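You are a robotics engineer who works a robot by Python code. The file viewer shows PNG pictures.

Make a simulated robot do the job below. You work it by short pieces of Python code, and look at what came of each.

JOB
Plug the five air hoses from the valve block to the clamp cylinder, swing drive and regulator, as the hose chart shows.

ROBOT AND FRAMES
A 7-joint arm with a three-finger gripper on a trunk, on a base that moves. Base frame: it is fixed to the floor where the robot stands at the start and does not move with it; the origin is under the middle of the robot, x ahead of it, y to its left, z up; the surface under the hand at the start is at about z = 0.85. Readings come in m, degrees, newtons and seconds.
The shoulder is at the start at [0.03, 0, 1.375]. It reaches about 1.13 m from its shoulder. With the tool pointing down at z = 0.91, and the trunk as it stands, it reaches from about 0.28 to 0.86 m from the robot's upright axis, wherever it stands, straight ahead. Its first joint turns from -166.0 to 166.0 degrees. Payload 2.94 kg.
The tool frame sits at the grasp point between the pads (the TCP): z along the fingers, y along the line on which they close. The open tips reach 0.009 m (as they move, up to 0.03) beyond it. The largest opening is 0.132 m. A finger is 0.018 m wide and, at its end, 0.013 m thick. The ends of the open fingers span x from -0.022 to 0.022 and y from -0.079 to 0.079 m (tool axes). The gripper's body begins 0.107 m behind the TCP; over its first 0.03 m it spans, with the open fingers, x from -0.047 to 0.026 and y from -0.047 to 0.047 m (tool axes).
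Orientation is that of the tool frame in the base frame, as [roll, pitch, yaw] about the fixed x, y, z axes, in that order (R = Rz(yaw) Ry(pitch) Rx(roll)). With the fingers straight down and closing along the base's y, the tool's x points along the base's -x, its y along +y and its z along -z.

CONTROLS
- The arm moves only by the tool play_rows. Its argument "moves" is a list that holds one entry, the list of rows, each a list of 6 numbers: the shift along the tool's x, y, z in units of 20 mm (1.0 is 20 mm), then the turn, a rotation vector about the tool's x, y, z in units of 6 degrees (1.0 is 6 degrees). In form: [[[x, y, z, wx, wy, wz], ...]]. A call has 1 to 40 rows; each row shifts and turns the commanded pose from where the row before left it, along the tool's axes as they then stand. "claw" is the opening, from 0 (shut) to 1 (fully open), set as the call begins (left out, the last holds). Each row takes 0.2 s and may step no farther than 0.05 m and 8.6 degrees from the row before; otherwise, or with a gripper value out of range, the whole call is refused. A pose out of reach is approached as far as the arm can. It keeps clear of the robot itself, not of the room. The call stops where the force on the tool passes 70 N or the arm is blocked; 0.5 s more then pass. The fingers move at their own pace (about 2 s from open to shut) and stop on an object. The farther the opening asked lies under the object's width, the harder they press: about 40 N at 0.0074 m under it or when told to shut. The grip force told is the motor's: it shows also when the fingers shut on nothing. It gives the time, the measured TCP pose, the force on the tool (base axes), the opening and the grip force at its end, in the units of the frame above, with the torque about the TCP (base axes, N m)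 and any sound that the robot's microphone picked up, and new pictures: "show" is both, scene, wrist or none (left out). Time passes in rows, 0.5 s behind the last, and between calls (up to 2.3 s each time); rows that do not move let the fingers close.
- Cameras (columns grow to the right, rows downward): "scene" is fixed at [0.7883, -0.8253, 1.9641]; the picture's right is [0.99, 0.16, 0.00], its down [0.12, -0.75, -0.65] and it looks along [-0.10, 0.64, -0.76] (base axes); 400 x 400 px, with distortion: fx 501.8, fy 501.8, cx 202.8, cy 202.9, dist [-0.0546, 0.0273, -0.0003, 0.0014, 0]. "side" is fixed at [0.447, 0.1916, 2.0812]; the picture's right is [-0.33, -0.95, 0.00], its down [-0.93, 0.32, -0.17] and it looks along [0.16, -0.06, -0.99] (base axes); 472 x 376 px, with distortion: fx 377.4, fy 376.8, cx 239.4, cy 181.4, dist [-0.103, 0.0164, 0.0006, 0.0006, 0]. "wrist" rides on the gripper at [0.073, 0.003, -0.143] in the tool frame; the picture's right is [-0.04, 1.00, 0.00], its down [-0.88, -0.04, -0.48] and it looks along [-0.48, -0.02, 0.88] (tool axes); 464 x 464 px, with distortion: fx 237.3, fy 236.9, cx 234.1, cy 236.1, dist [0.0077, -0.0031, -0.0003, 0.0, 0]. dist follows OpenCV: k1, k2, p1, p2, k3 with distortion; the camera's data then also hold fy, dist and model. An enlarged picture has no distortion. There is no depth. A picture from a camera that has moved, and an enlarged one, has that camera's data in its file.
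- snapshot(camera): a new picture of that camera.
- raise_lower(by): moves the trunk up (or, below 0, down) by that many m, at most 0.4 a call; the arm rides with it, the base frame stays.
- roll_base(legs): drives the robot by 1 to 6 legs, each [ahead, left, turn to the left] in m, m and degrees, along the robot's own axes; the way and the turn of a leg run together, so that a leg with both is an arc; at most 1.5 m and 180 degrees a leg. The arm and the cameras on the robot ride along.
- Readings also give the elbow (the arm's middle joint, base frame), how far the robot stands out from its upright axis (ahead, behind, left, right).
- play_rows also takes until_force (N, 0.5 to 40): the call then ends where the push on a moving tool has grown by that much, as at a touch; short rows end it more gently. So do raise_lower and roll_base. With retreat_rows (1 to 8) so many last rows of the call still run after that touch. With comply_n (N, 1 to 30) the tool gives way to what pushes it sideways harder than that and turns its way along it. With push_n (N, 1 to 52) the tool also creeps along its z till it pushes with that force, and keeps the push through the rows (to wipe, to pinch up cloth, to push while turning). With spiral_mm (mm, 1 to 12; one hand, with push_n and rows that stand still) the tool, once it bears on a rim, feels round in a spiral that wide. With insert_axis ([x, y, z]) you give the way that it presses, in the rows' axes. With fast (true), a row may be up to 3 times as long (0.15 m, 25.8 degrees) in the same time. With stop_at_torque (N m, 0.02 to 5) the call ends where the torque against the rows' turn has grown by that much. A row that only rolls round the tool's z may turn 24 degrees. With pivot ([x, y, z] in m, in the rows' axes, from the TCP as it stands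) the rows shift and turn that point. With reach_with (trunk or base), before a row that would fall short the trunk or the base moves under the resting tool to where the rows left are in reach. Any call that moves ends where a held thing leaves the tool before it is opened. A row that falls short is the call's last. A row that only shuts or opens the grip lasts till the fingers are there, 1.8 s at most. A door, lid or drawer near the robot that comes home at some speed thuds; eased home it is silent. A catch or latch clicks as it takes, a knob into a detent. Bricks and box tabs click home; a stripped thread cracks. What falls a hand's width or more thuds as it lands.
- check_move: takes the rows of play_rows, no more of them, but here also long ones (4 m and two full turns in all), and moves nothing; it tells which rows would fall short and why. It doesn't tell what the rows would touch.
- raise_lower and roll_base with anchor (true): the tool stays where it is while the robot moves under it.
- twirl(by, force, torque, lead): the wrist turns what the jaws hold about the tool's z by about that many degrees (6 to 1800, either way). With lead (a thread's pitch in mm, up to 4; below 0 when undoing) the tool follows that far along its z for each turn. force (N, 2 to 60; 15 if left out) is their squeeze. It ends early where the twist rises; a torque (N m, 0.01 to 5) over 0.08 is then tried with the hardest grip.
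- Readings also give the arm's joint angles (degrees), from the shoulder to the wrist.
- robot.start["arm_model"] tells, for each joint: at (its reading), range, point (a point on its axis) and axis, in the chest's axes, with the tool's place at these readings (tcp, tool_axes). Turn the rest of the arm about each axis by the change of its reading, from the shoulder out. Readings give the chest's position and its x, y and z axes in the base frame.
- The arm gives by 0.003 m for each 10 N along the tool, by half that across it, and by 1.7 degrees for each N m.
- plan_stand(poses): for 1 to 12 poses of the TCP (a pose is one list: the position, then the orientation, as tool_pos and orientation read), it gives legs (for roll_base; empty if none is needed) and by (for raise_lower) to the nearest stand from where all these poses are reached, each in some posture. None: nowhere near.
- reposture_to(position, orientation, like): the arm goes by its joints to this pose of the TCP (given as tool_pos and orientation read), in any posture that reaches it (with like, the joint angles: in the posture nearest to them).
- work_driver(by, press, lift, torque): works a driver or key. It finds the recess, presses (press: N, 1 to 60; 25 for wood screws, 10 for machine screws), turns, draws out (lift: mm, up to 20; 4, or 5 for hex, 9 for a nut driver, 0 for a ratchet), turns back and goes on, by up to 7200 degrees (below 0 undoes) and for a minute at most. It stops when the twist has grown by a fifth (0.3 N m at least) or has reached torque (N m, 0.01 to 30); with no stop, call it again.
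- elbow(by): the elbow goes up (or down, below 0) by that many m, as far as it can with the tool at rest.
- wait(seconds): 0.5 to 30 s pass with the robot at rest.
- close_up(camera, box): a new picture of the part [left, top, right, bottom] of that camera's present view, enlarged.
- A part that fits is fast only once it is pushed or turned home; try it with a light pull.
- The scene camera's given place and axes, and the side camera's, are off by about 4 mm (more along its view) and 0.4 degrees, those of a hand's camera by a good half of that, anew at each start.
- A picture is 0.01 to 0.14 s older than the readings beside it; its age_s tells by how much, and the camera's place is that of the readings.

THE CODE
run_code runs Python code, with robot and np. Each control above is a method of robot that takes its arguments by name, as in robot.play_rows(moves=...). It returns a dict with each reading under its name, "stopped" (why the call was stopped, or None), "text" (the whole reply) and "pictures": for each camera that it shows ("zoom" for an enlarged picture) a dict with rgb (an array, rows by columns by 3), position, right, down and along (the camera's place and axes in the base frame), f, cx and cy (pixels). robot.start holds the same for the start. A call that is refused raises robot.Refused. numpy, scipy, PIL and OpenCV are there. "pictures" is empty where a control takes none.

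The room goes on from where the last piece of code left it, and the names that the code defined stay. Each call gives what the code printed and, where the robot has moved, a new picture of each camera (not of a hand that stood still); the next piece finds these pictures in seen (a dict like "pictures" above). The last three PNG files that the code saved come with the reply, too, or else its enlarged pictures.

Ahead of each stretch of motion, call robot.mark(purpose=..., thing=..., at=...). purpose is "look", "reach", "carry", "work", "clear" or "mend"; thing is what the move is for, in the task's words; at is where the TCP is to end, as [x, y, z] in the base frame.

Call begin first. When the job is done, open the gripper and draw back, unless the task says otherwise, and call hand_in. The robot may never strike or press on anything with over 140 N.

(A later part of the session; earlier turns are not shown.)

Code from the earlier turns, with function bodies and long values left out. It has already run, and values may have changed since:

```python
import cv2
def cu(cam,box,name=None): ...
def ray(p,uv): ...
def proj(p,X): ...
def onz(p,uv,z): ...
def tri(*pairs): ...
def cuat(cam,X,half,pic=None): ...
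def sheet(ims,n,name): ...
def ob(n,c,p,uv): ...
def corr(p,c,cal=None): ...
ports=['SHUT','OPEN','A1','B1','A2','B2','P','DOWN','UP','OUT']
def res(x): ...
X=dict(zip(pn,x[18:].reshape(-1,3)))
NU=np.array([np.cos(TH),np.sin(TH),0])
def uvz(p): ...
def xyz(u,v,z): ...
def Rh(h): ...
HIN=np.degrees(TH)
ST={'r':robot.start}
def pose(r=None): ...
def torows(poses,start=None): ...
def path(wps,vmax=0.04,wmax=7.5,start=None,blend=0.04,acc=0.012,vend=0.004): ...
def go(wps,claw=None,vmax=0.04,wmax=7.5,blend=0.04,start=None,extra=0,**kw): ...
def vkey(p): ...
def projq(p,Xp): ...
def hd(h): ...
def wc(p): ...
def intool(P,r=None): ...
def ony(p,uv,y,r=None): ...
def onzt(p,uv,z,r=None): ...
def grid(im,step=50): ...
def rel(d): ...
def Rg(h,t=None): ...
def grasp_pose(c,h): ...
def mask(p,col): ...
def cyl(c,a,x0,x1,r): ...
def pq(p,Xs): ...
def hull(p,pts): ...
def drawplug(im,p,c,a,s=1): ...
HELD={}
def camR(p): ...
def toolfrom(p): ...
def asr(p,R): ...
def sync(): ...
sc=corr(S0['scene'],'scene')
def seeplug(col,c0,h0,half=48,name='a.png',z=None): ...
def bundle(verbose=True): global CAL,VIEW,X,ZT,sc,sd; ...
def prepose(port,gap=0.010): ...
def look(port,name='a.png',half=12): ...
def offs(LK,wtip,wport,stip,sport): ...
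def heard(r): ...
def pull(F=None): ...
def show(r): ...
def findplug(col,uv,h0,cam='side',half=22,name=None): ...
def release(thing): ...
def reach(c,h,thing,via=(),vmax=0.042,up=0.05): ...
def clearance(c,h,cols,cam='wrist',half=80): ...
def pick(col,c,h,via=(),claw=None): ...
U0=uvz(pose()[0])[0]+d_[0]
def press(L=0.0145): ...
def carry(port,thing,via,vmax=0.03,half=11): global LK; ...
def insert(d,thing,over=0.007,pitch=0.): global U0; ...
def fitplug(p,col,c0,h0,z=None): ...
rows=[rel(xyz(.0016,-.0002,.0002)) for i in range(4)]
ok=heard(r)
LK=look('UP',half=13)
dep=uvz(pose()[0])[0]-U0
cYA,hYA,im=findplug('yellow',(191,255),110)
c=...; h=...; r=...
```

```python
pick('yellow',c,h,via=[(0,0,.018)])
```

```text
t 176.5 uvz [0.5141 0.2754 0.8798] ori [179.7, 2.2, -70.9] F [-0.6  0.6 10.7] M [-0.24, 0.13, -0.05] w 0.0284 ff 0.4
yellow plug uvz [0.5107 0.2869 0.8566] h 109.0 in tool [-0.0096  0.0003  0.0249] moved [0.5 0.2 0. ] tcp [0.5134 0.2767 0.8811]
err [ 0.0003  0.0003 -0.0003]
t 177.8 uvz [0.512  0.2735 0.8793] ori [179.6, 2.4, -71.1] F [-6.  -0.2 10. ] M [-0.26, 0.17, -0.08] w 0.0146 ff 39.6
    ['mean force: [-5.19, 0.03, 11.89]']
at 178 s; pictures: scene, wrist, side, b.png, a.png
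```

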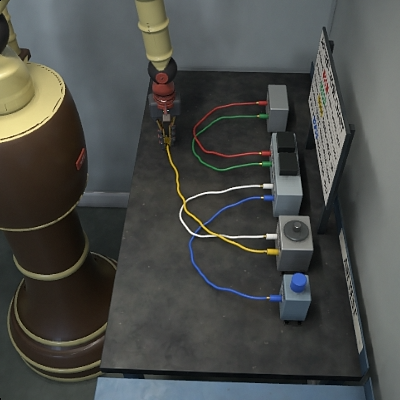

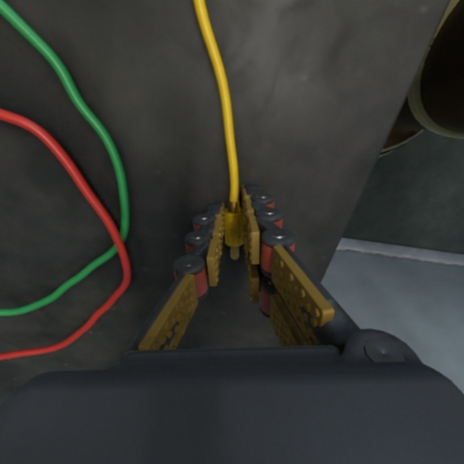

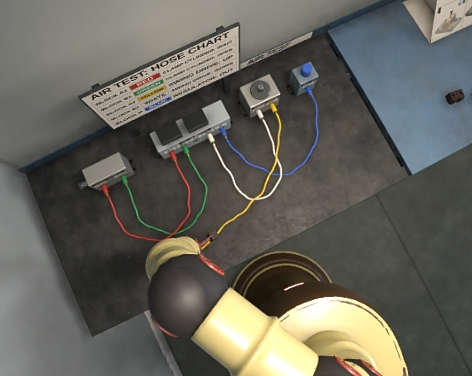

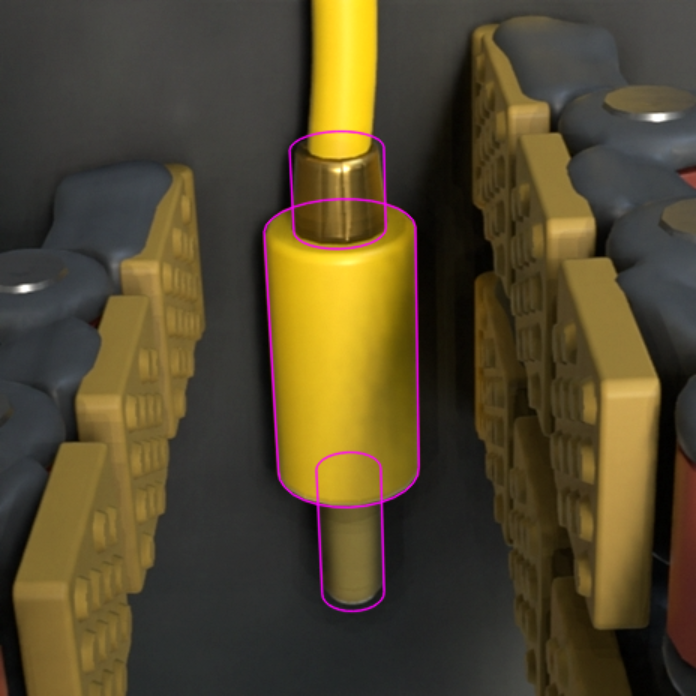

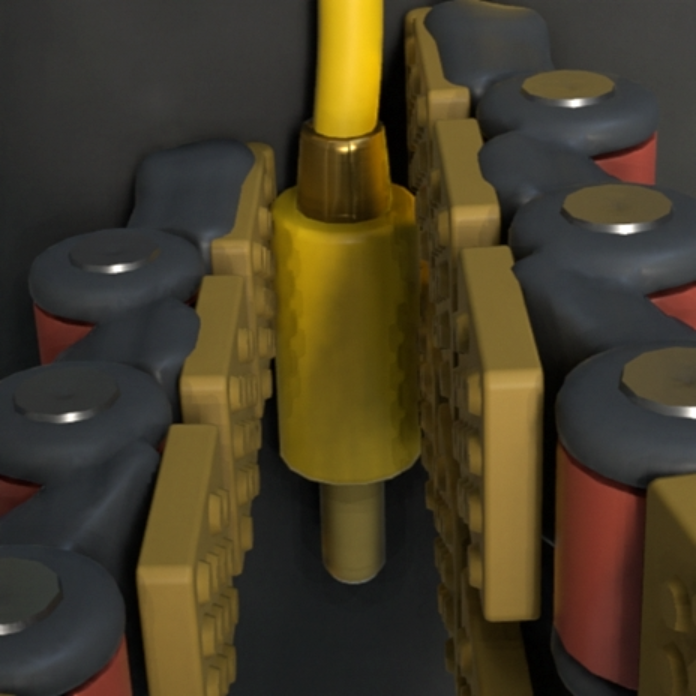

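```python
HELD['c']=np.array([-0.0098,0,0.0247+0.003])
u,v,z=uvz(pose()[0])
carry('A2','yellow hose to valve block A2',[(u+.005,v-.005,z+.06,105),(.61,.19,.99,55),(.71,.12,.985,14),(.765,.113,.96,HIN)],half=11)
```

```text
t 182.6 uvz [0.7887 0.1113 0.9215] ori [179.8, 3.1, -172.9] F [-0.4  0.8 -0.6] M [0.03, -0.03, 0.04] w 0.0145 ff 39.9
at 183 s; pictures: scene, wrist, side, a.png
```

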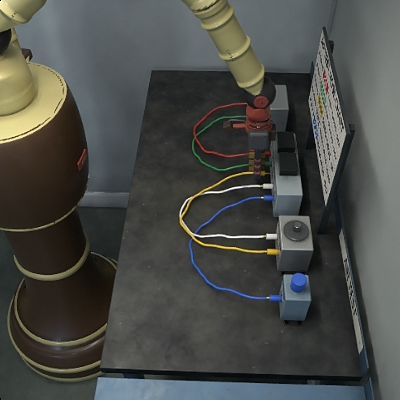

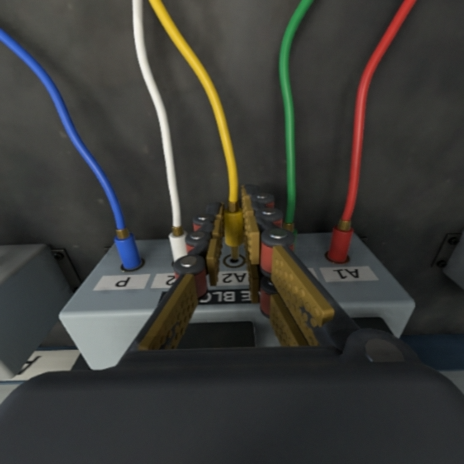

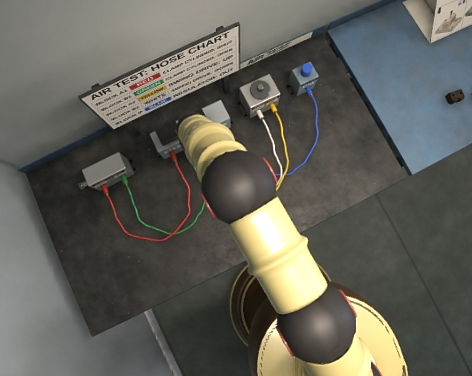

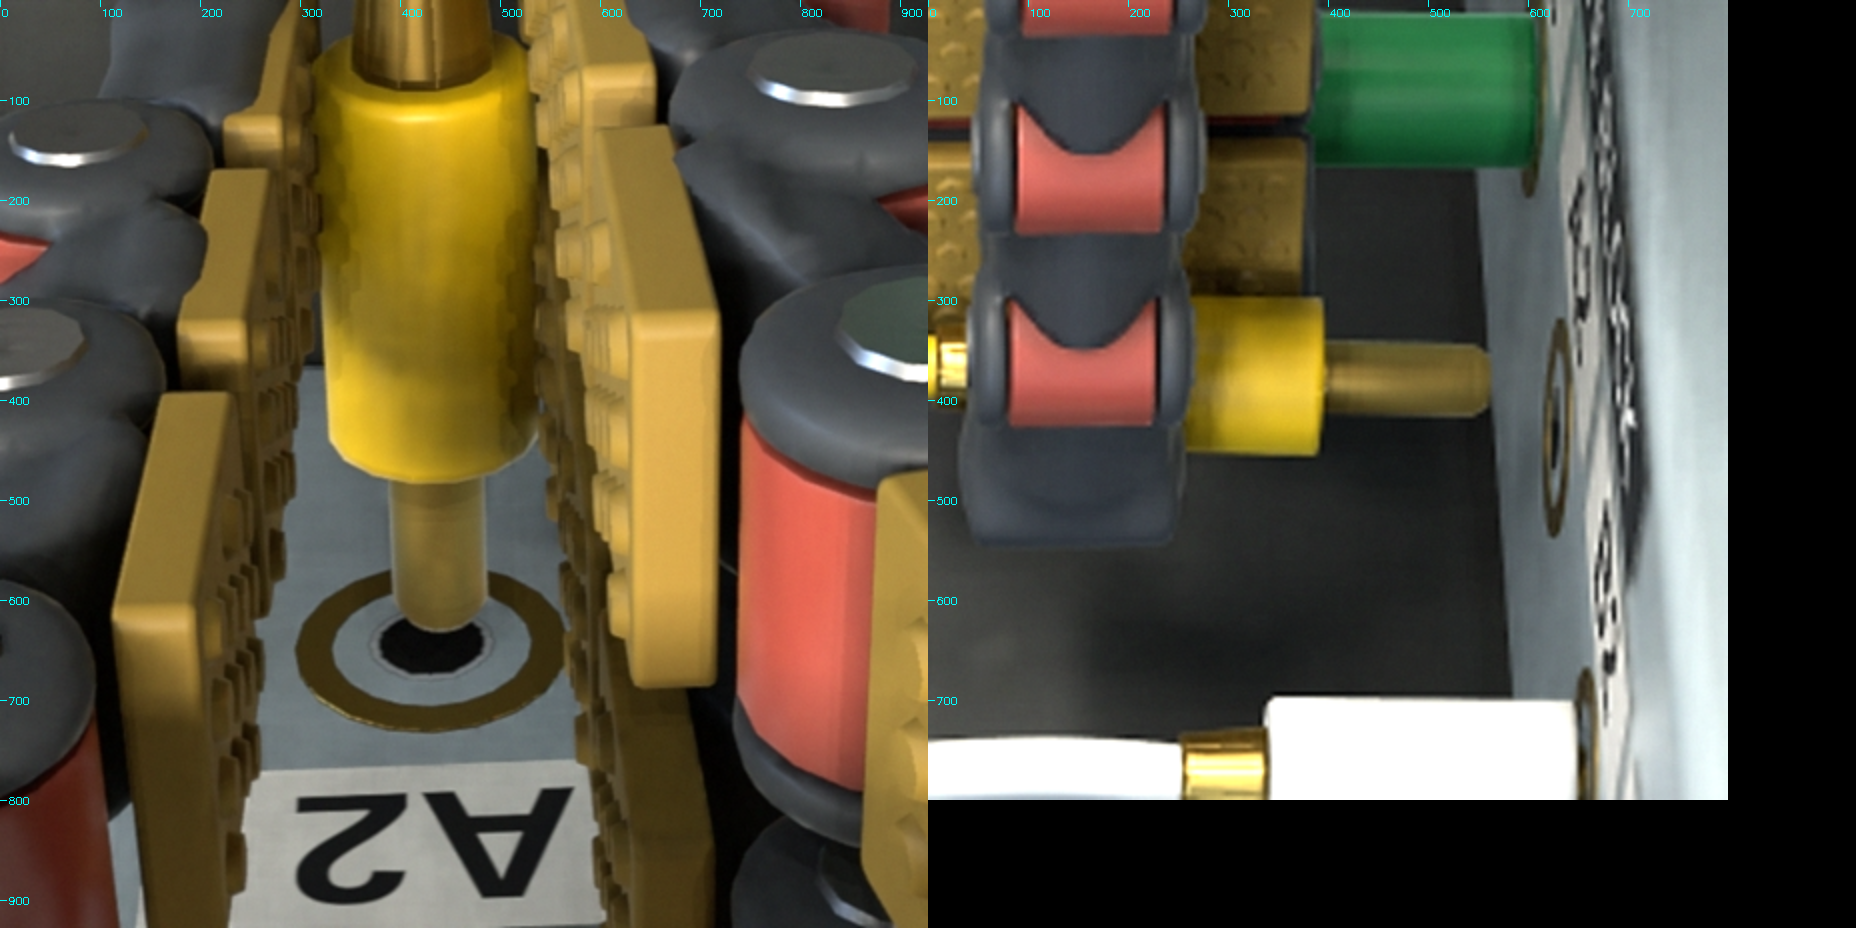

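```python
d=offs(LK,(440,615),(432,645),(564,382),(629,427))
ok=insert(d+[0,0,.0006],'yellow hose plug into valve block A2',over=0.011);print(ok)
if ok:
    F=-uvz(np.array(ST['last']['wrist_force']))[0];pull(F+3)
LK=look('A2',half=11)
```

```text
tip [0.8293 0.1136 0.8994] [0.0007, 0.0007] in tool [-0.0388 -0.0007  0.0258] port [0.8358 0.1128 0.8943] [0.0007, 0.0007] port-tip uvz mm [ 6.6 -0.8 -5. ]
t 183.9 uvz [0.8    0.1106 0.9171] ori [179.8, 2.9, -172.8] F [-4.8 -0.1  2.6] M [0.01, -0.01, -0.04] w 0.0145 ff 39.4
depth 0.004308822423183423
t 185.7 uvz [0.812  0.1115 0.9159] ori [179.9, 1.9, -172.6] F [-21.6  -0.2   7.3] M [-0.03, 0.25, 0.08] w 0.015 ff 39.7
    ['heard: snap']
depth 0.016317010539868226
True
t 186.8 uvz [0.8113 0.1122 0.9158] ori [179.9, 3.3, -172.7] F [ 8.4 -0.5 -3.7] M [-0.06, -0.02, 0.03] w 0.015 ff 39.9
    ['mean force: [6.6, 0.14, -1.87]']
depth 0.015598855170357306
at 187 s; pictures: scene, wrist, side, a.png
```

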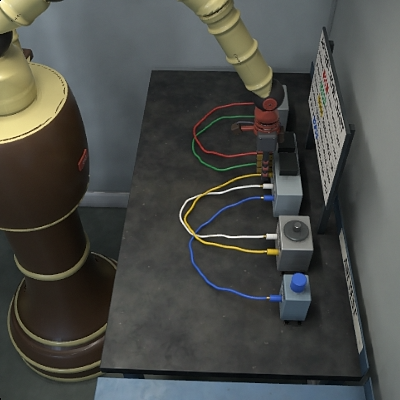

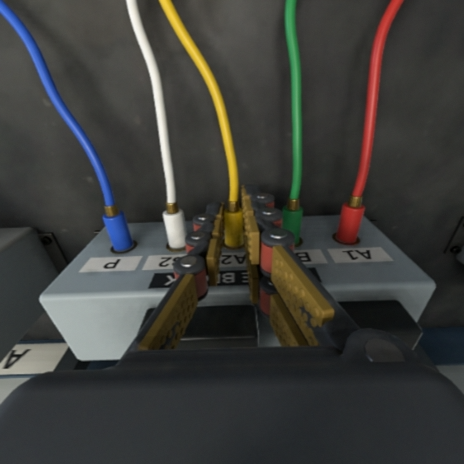

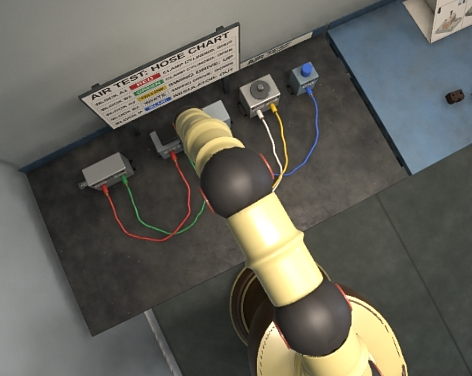

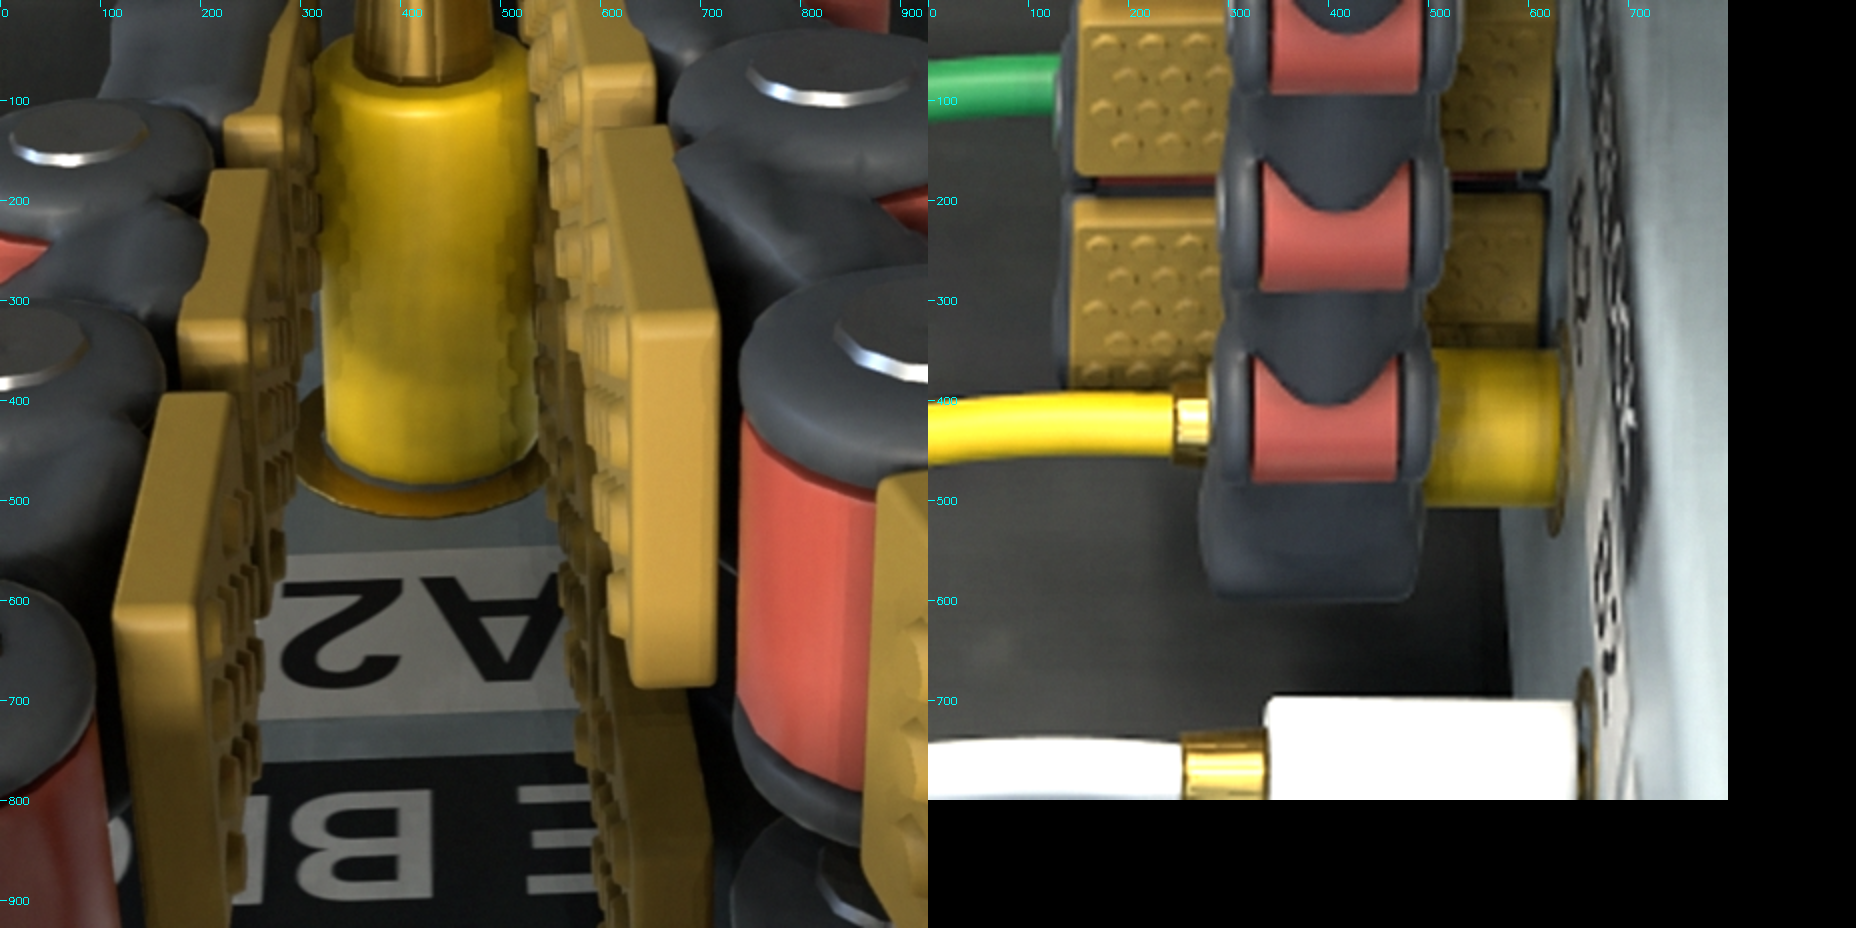

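```python
release('yellow hose plug in A2')
pA2,RA2=pose();print(uvz(pA2))
g=pA2+xyz(-0.0022,-0.045,0);g[2]=0.9175
robot.mark(purpose='reach',thing='white hose plug in B2',at=list(g))
Rt=Rg(HIN)
r=go([(pA2+xyz(-.005,0,.036),Rt),(g+xyz(-.003,0,.036),Rt),(g,Rt)],vmax=0.018,blend=0.008)
LK=look('B2',half=11);print(uvz(pose()[0]))
```

```text
t 188.9 uvz [0.8102 0.1122 0.9178] ori [180.0, 3.1, -172.7] F [0.4 0.6 0.2] M [0.0, 0.01, -0.01] w 0.0282 ff 0.0
    ['mean force: [1.03, -0.29, -0.96]']
[0.8097 0.1124 0.9186]
t 190.9 uvz [0.8055 0.0671 0.9151] ori [179.9, 2.5, -172.7] F [-0.2  0.   0. ] M [0.02, -0.01, -0.01] w 0.0282 ff 0.0
[0.8055 0.067  0.9163]
at 191 s; pictures: scene, wrist, side, a.png
```

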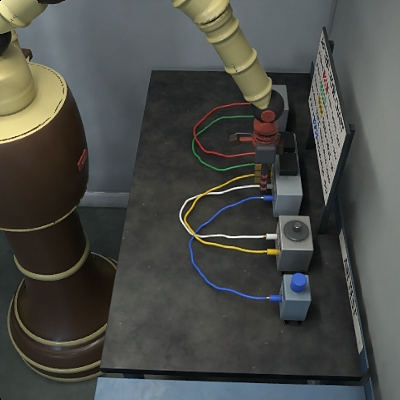

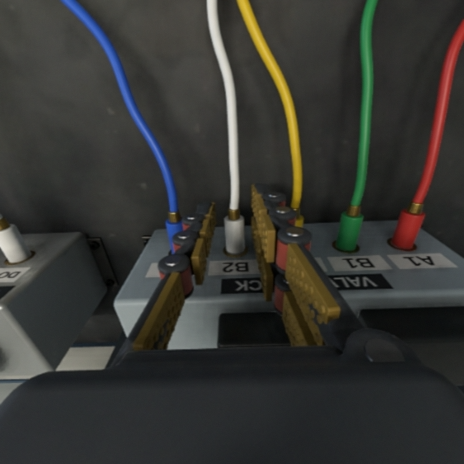

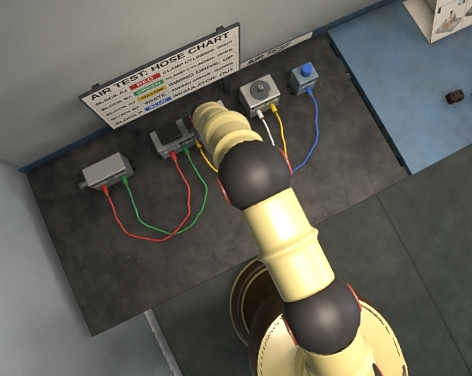

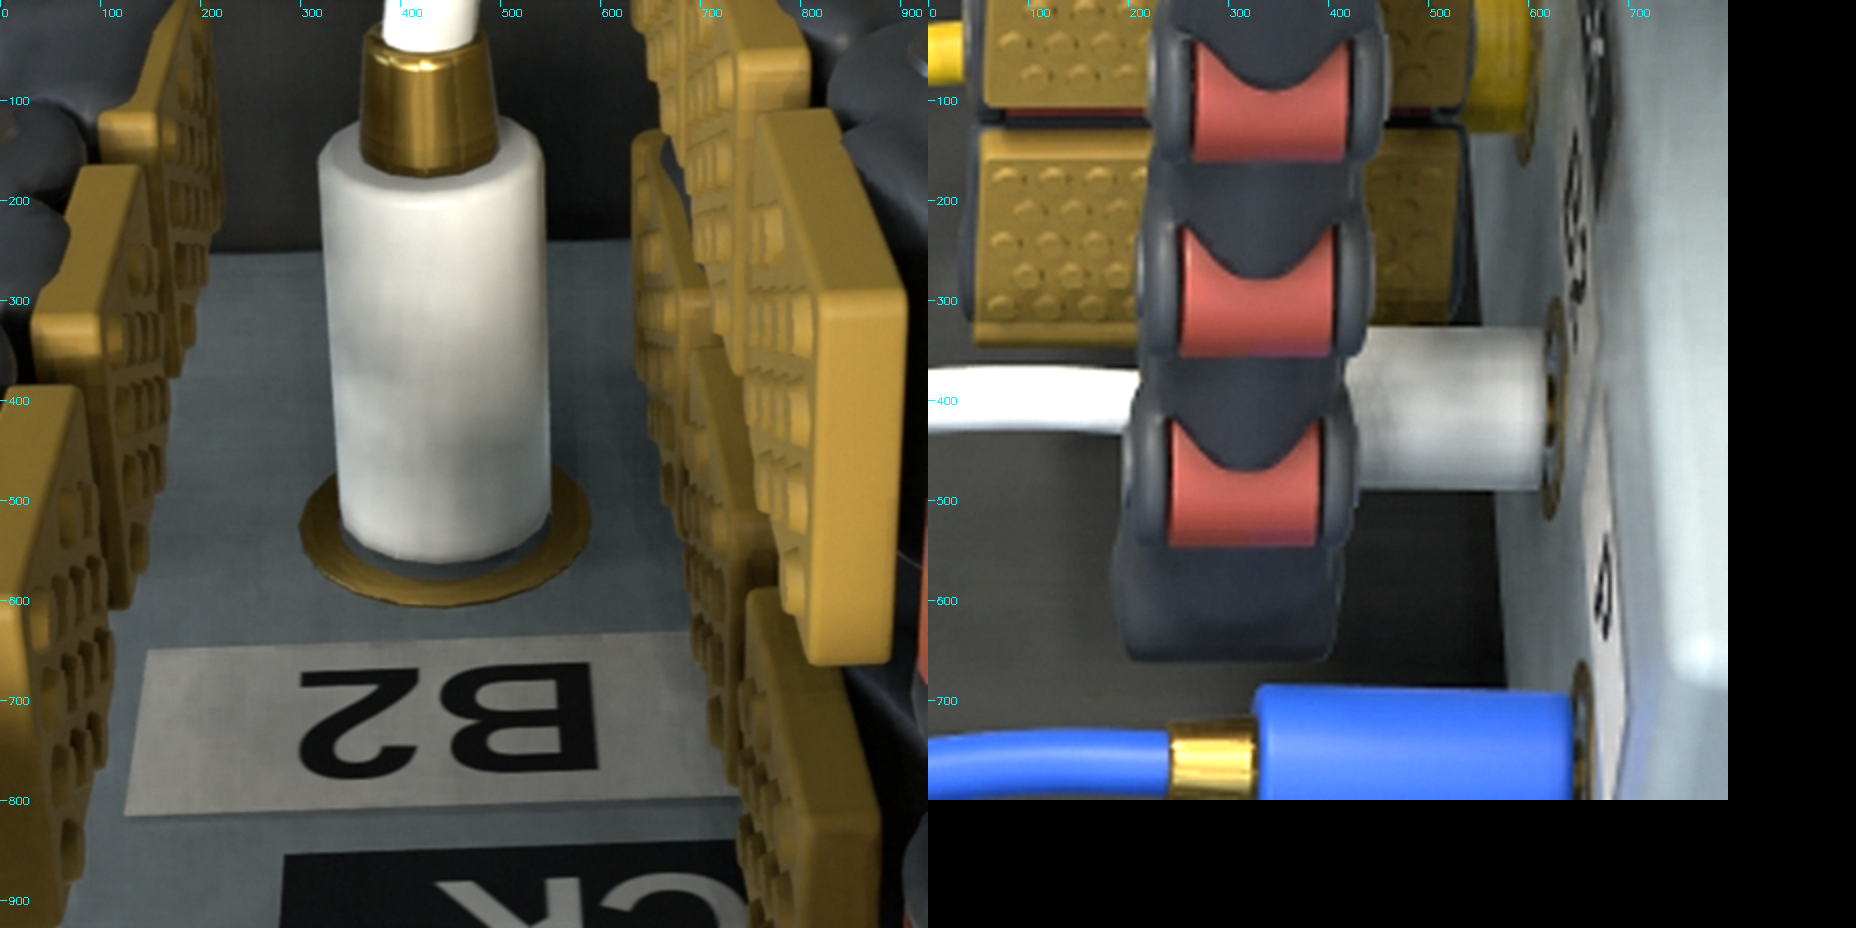

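```python
robot.mark(purpose='reach',thing='white hose plug in B2',at=list(pose()[0]+0.005*NU))
r=show(robot.play_rows(moves=[[rel(xyz(.0025,.0003,.0003))]*2]))
r=show(robot.play_rows(moves=[[[0]*6]],claw=0.0));sync()
robot.mark(purpose='work',thing='white hose plug into valve block B2',at=list(pose()[0]+0.0012*NU))
r=show(robot.play_rows(moves=[[rel(xyz(.0026,0,.0004))]*4+[[0]*6]*2],until_force=28))
LK=look('B2',half=11)
```

```text
t 191.6 uvz [0.8085 0.066  0.9172] ori [179.9, 2.5, -172.7] F [-0.2  0.2  0.2] M [0.01, 0.0, -0.01] w 0.0282 ff 0.1
t 192.8 uvz [0.8089 0.066  0.9171] ori [-179.9, 2.5, -172.5] F [ 0.6  0.6 -0.5] M [0.0, 0.01, 0.04] w 0.0148 ff 39.7
    ['mean force: [-0.13, 0.14, -0.09]']
t 194.2 uvz [0.8102 0.0675 0.9161] ori [-179.9, 1.5, -172.6] F [-17.7   0.9   4.9] M [-0.03, 0.23, 0.07] w 0.0148 ff 40.7
    ['mean force: [-16.47, -1.41, 4.02]']
at 194 s; pictures: scene, wrist, side, a.png
```

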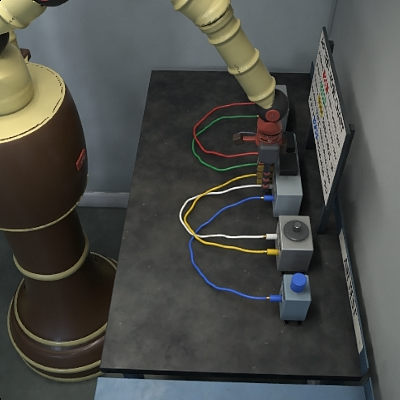

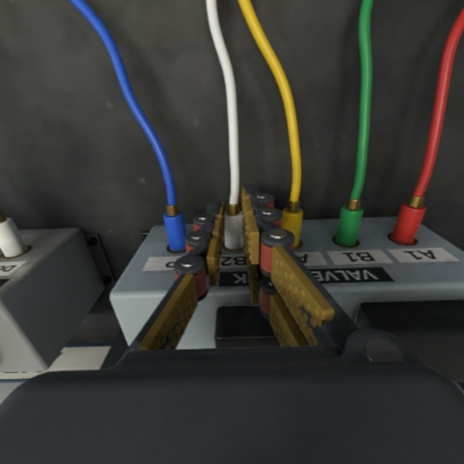

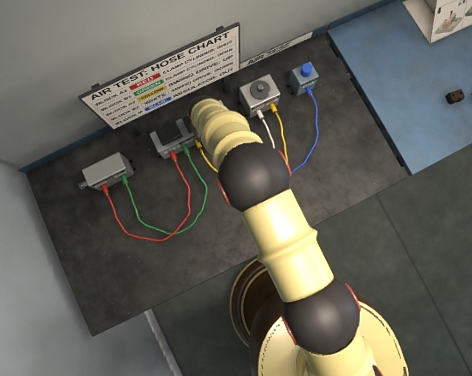

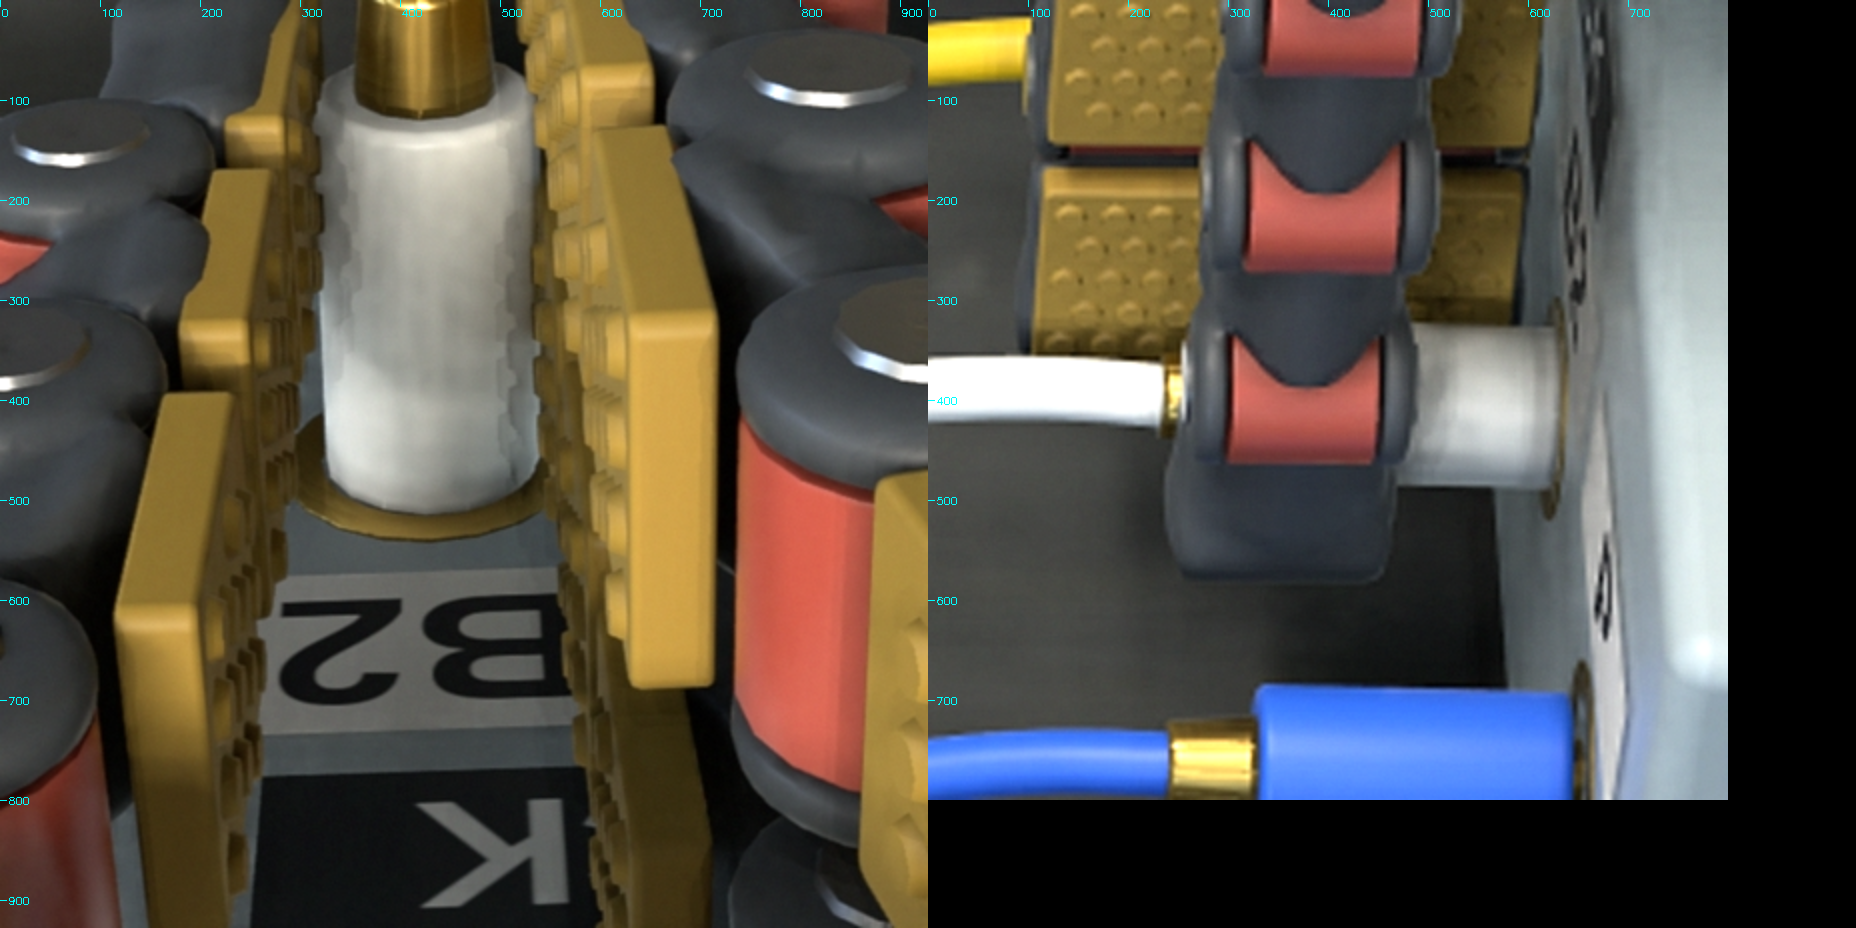

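```python
r=show(robot.play_rows(moves=[[rel(xyz(-.003,0,-.0004))]*3]));sync()
ims=[]
for n in['P','DOWN','UP','OUT']:
    p=cuat('scene',X[n]-0.004*NU,4,sc);ims.append(grid(cv2.convertScaleAbs(p['rgb'],alpha=1.6)));print(n,p['f']/np.linalg.norm(X[n]-p['position'])/1000)
sheet(ims,4,'a.png')
```

```text
t 195.1 uvz [0.8098 0.0675 0.9156] ori [-179.9, 2.2, -172.6] F [-4.2 -0.9  2.9] M [-0.05, 0.02, 0.04] w 0.0148 ff 39.9
P 5.423294255286056
DOWN 5.764794975041517
UP 5.89194231245604
OUT 6.235769164932294
at 195 s; pictures: scene, wrist, side, a.png
```

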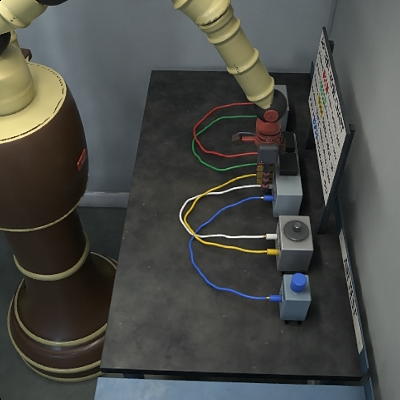

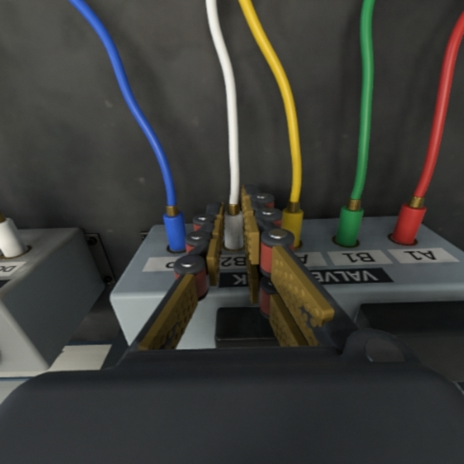

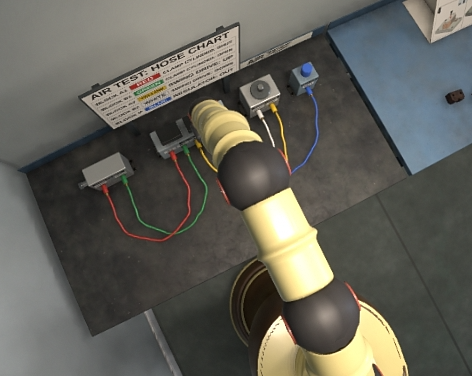

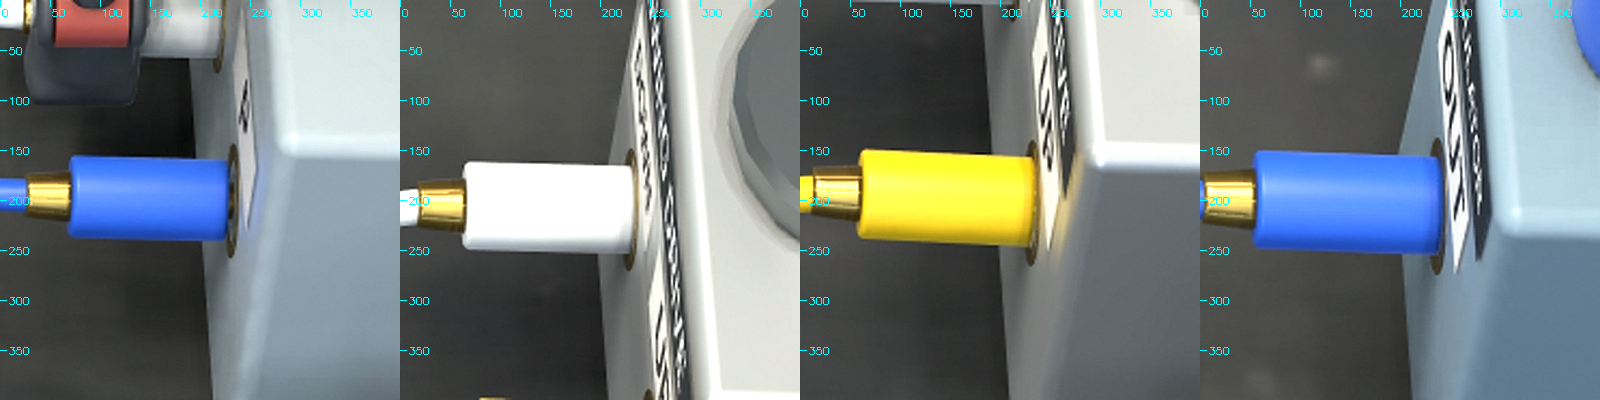

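```python
release('white hose plug in B2')
pB,_=pose();print(uvz(pB))
g=xyz(0.8105,0.0227,0.9175)
robot.mark(purpose='reach',thing='blue hose plug in P',at=list(g))
r=go([(pB+xyz(-.005,0,.036),Rt),(g+xyz(-.004,0,.036),Rt),(g+xyz(-.003,0,.008),Rt),(g,Rt)],vmax=0.018,blend=0.006)
LK=look('P',half=11);print(uvz(pose()[0]))
```

```text
t 196.3 uvz [0.8096 0.0674 0.9147] ori [-179.7, 1.9, -172.7] F [-0.  -0.1 -0.1] M [-0.01, 0.01, -0.03] w 0.0279 ff 0.0
    ['mean force: [0.66, 0.39, 0.07]']
[0.8068 0.0683 0.916 ]
t 198.3 uvz [0.812  0.0206 0.9174] ori [179.7, 2.9, -173.0] F [-1.4  0.9  0.3] M [0.02, 0.04, 0.05] w 0.0279 ff 0.0
[0.8131 0.0219 0.9183]
at 198 s; pictures: scene, wrist, side, a.png
```

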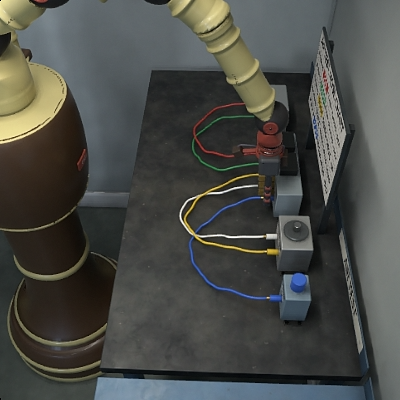

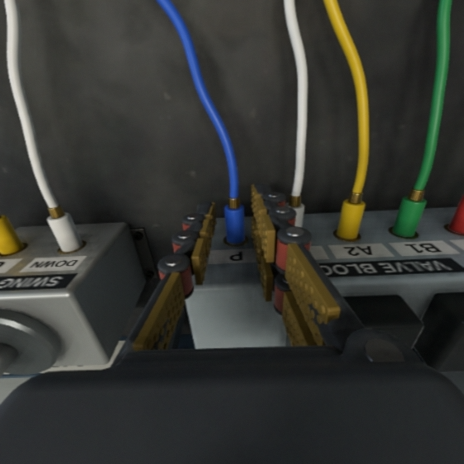

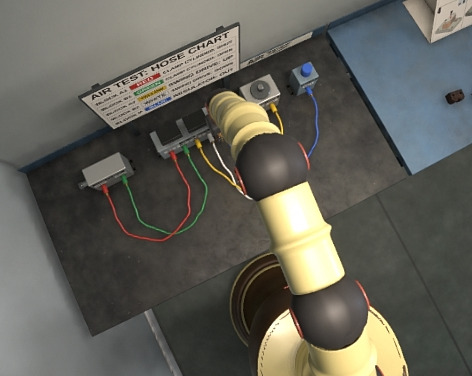

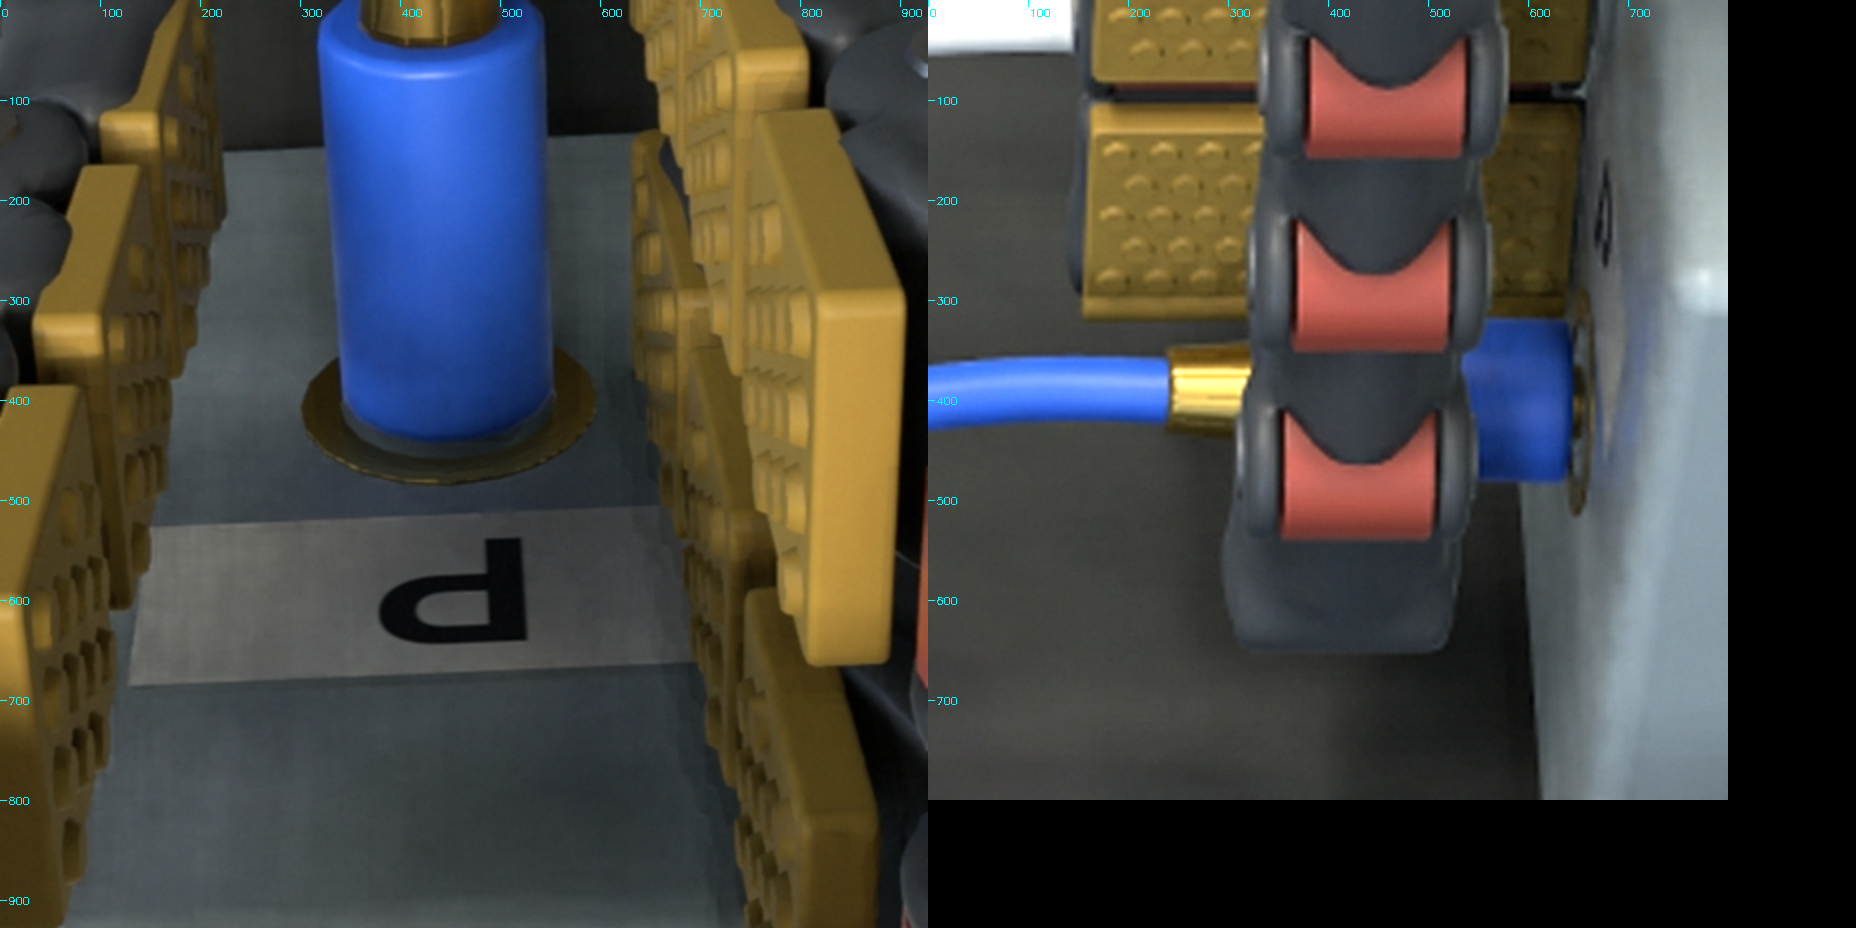

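```python
robot.mark(purpose='reach',thing='blue hose plug in P',at=list(pose()[0]-0.0055*NU))
r=show(robot.play_rows(moves=[[rel(xyz(-.0028,.0005,-.0003))]*2]))
r=show(robot.play_rows(moves=[[[0]*6]],claw=0.0));sync()
robot.mark(purpose='work',thing='blue hose plug into valve block P',at=list(pose()[0]+0.0012*NU))
r=show(robot.play_rows(moves=[[rel(xyz(.003,0,.0004))]*4+[[0]*6]*2],until_force=28))
LK=look('P',half=11)
```

```text
t 199.0 uvz [0.8088 0.0221 0.9161] ori [179.9, 3.0, -173.1] F [-0.1  0.4 -0.1] M [0.0, 0.01, 0.02] w 0.0279 ff 0.0
t 200.1 uvz [0.8091 0.0221 0.9162] ori [179.9, 3.0, -173.0] F [ 1.5 -0.3 -0.2] M [0.01, 0.03, 0.09] w 0.0148 ff 34.9
    ['mean force: [0.01, 0.19, 0.02]']
t 201.5 uvz [0.8101 0.0204 0.918 ] ori [179.8, 1.9, -173.0] F [-18.2  -0.4   5.9] M [-0.03, 0.31, 0.06] w 0.0148 ff 39.5
    ['mean force: [-17.29, -2.22, 5.98]']
at 202 s; pictures: scene, wrist, side, a.png
```

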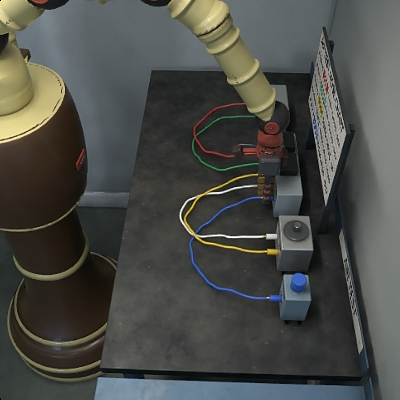

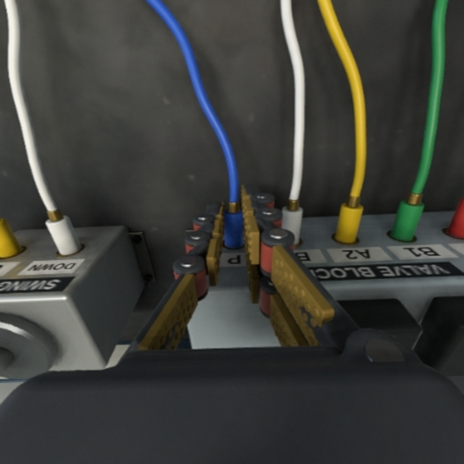

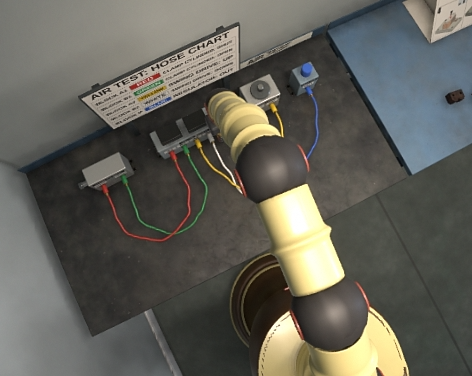

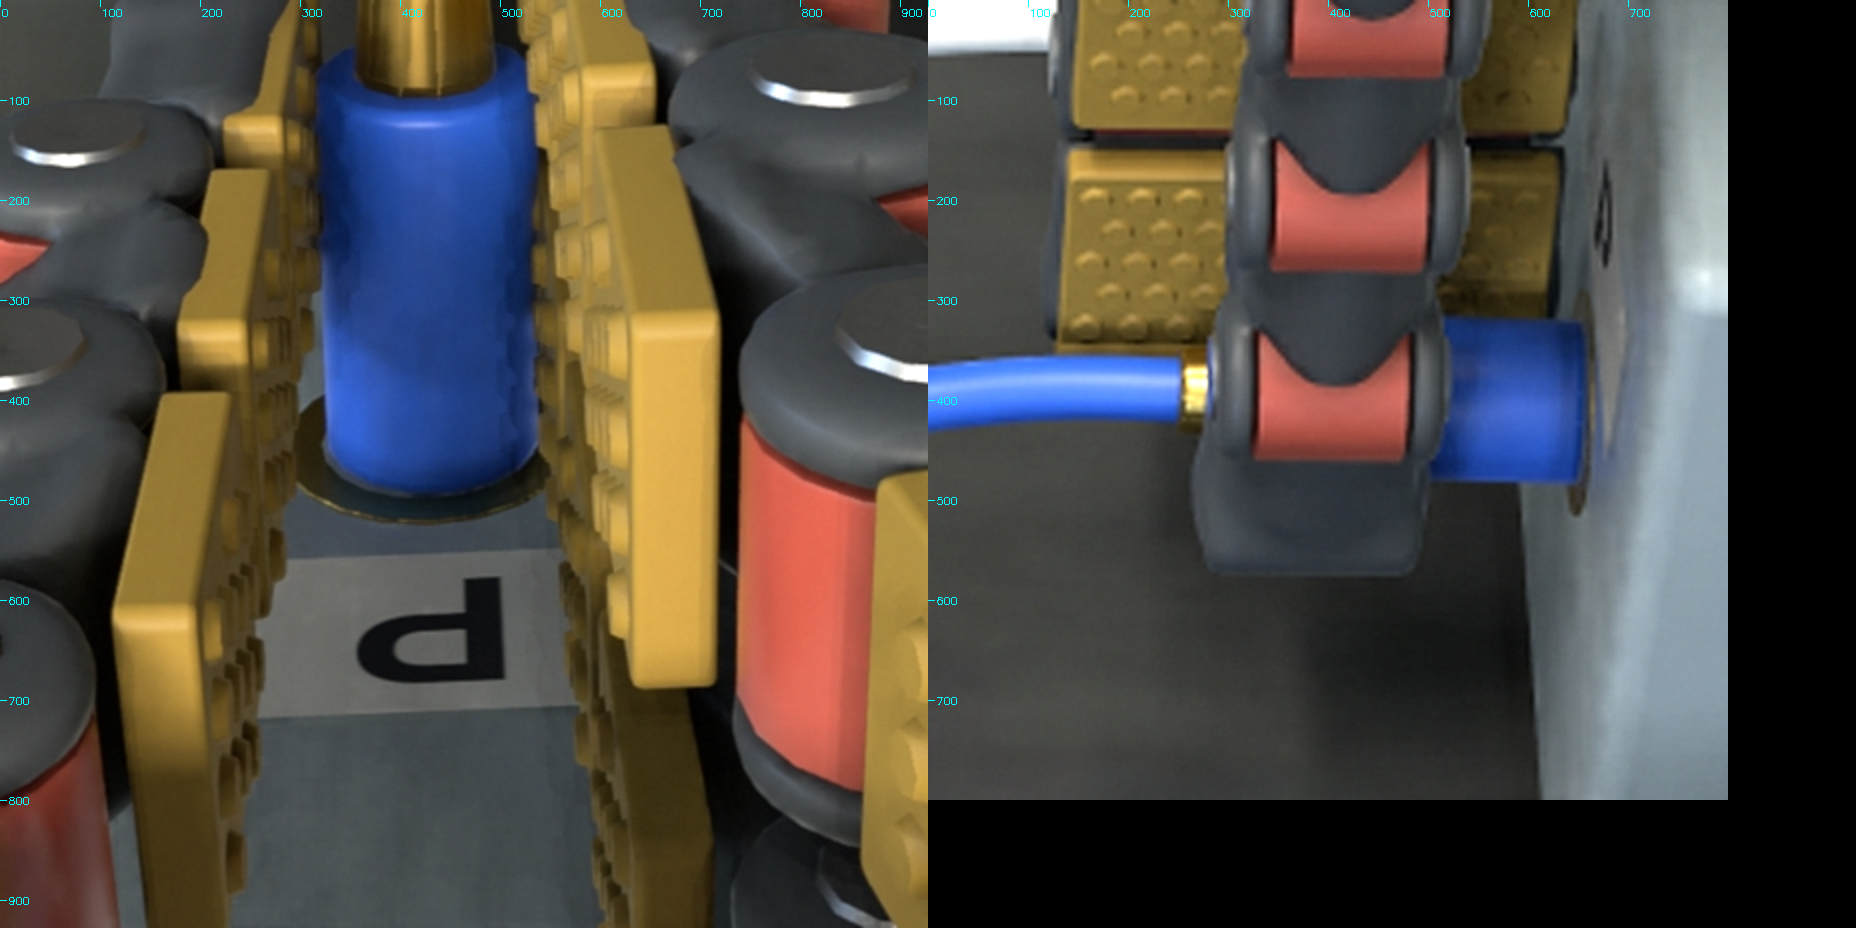

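```python
end=xyz(.56,-.20,1.15)
robot.mark(purpose='clear',thing='blue hose plug in P',at=list(end))
r=show(robot.play_rows(moves=[[rel(xyz(-.0033,0,-.0005))]*3]))
r=show(robot.play_rows(moves=[[[0]*6]],claw=0.21));sync()
p,R=pose()
r=go([(p+xyz(-.015,0,.05),Rt),(p+xyz(-.06,-.01,.11),Rt)],vmax=0.035)
r=go([(end,Rh(HIN))],vmax=0.045,claw=1.0)
ims=[cv2.convertScaleAbs(cuat('scene',X[n]-0.012*NU,4,sc)['rgb'],alpha=1.4)[100:300] for n in ports]
sheet(ims,4,'a.png')
ims=[cu('side',b)['rgb'] for b in([75,145,150,205],[145,100,240,176],[230,55,330,135],[70,15,250,158])]
sheet(ims,2,'b.png')
```

```text
t 202.3 uvz [0.8098 0.0205 0.9176] ori [179.8, 2.6, -172.9] F [-2.9 -2.1  2.4] M [-0.07, 0.12, 0.09] w 0.0148 ff 39.8
t 203.3 uvz [0.811  0.0233 0.9163] ori [180.0, 3.0, -172.9] F [ 0.4  1.3 -0.3] M [0.04, -0.02, 0.02] w 0.0273 ff 0.0
    ['mean force: [-1.2, -0.12, 0.25]']
t 205.2 uvz [0.7507 0.0115 1.0276] ori [-179.9, 2.4, -172.9] F [ 0.3 -0.3 -0.2] M [0.0, 0.0, 0.0] w 0.0273 ff 0.0
t 208.4 uvz [ 0.5589 -0.1995  1.1474] ori [179.8, 0.2, -173.1] F [-0.1 -0.9  0.6] M [0.01, 0.02, 0.01] w 0.1316 ff 0.0
at 208 s; pictures: scene, wrist, side, a.png, b.png
```

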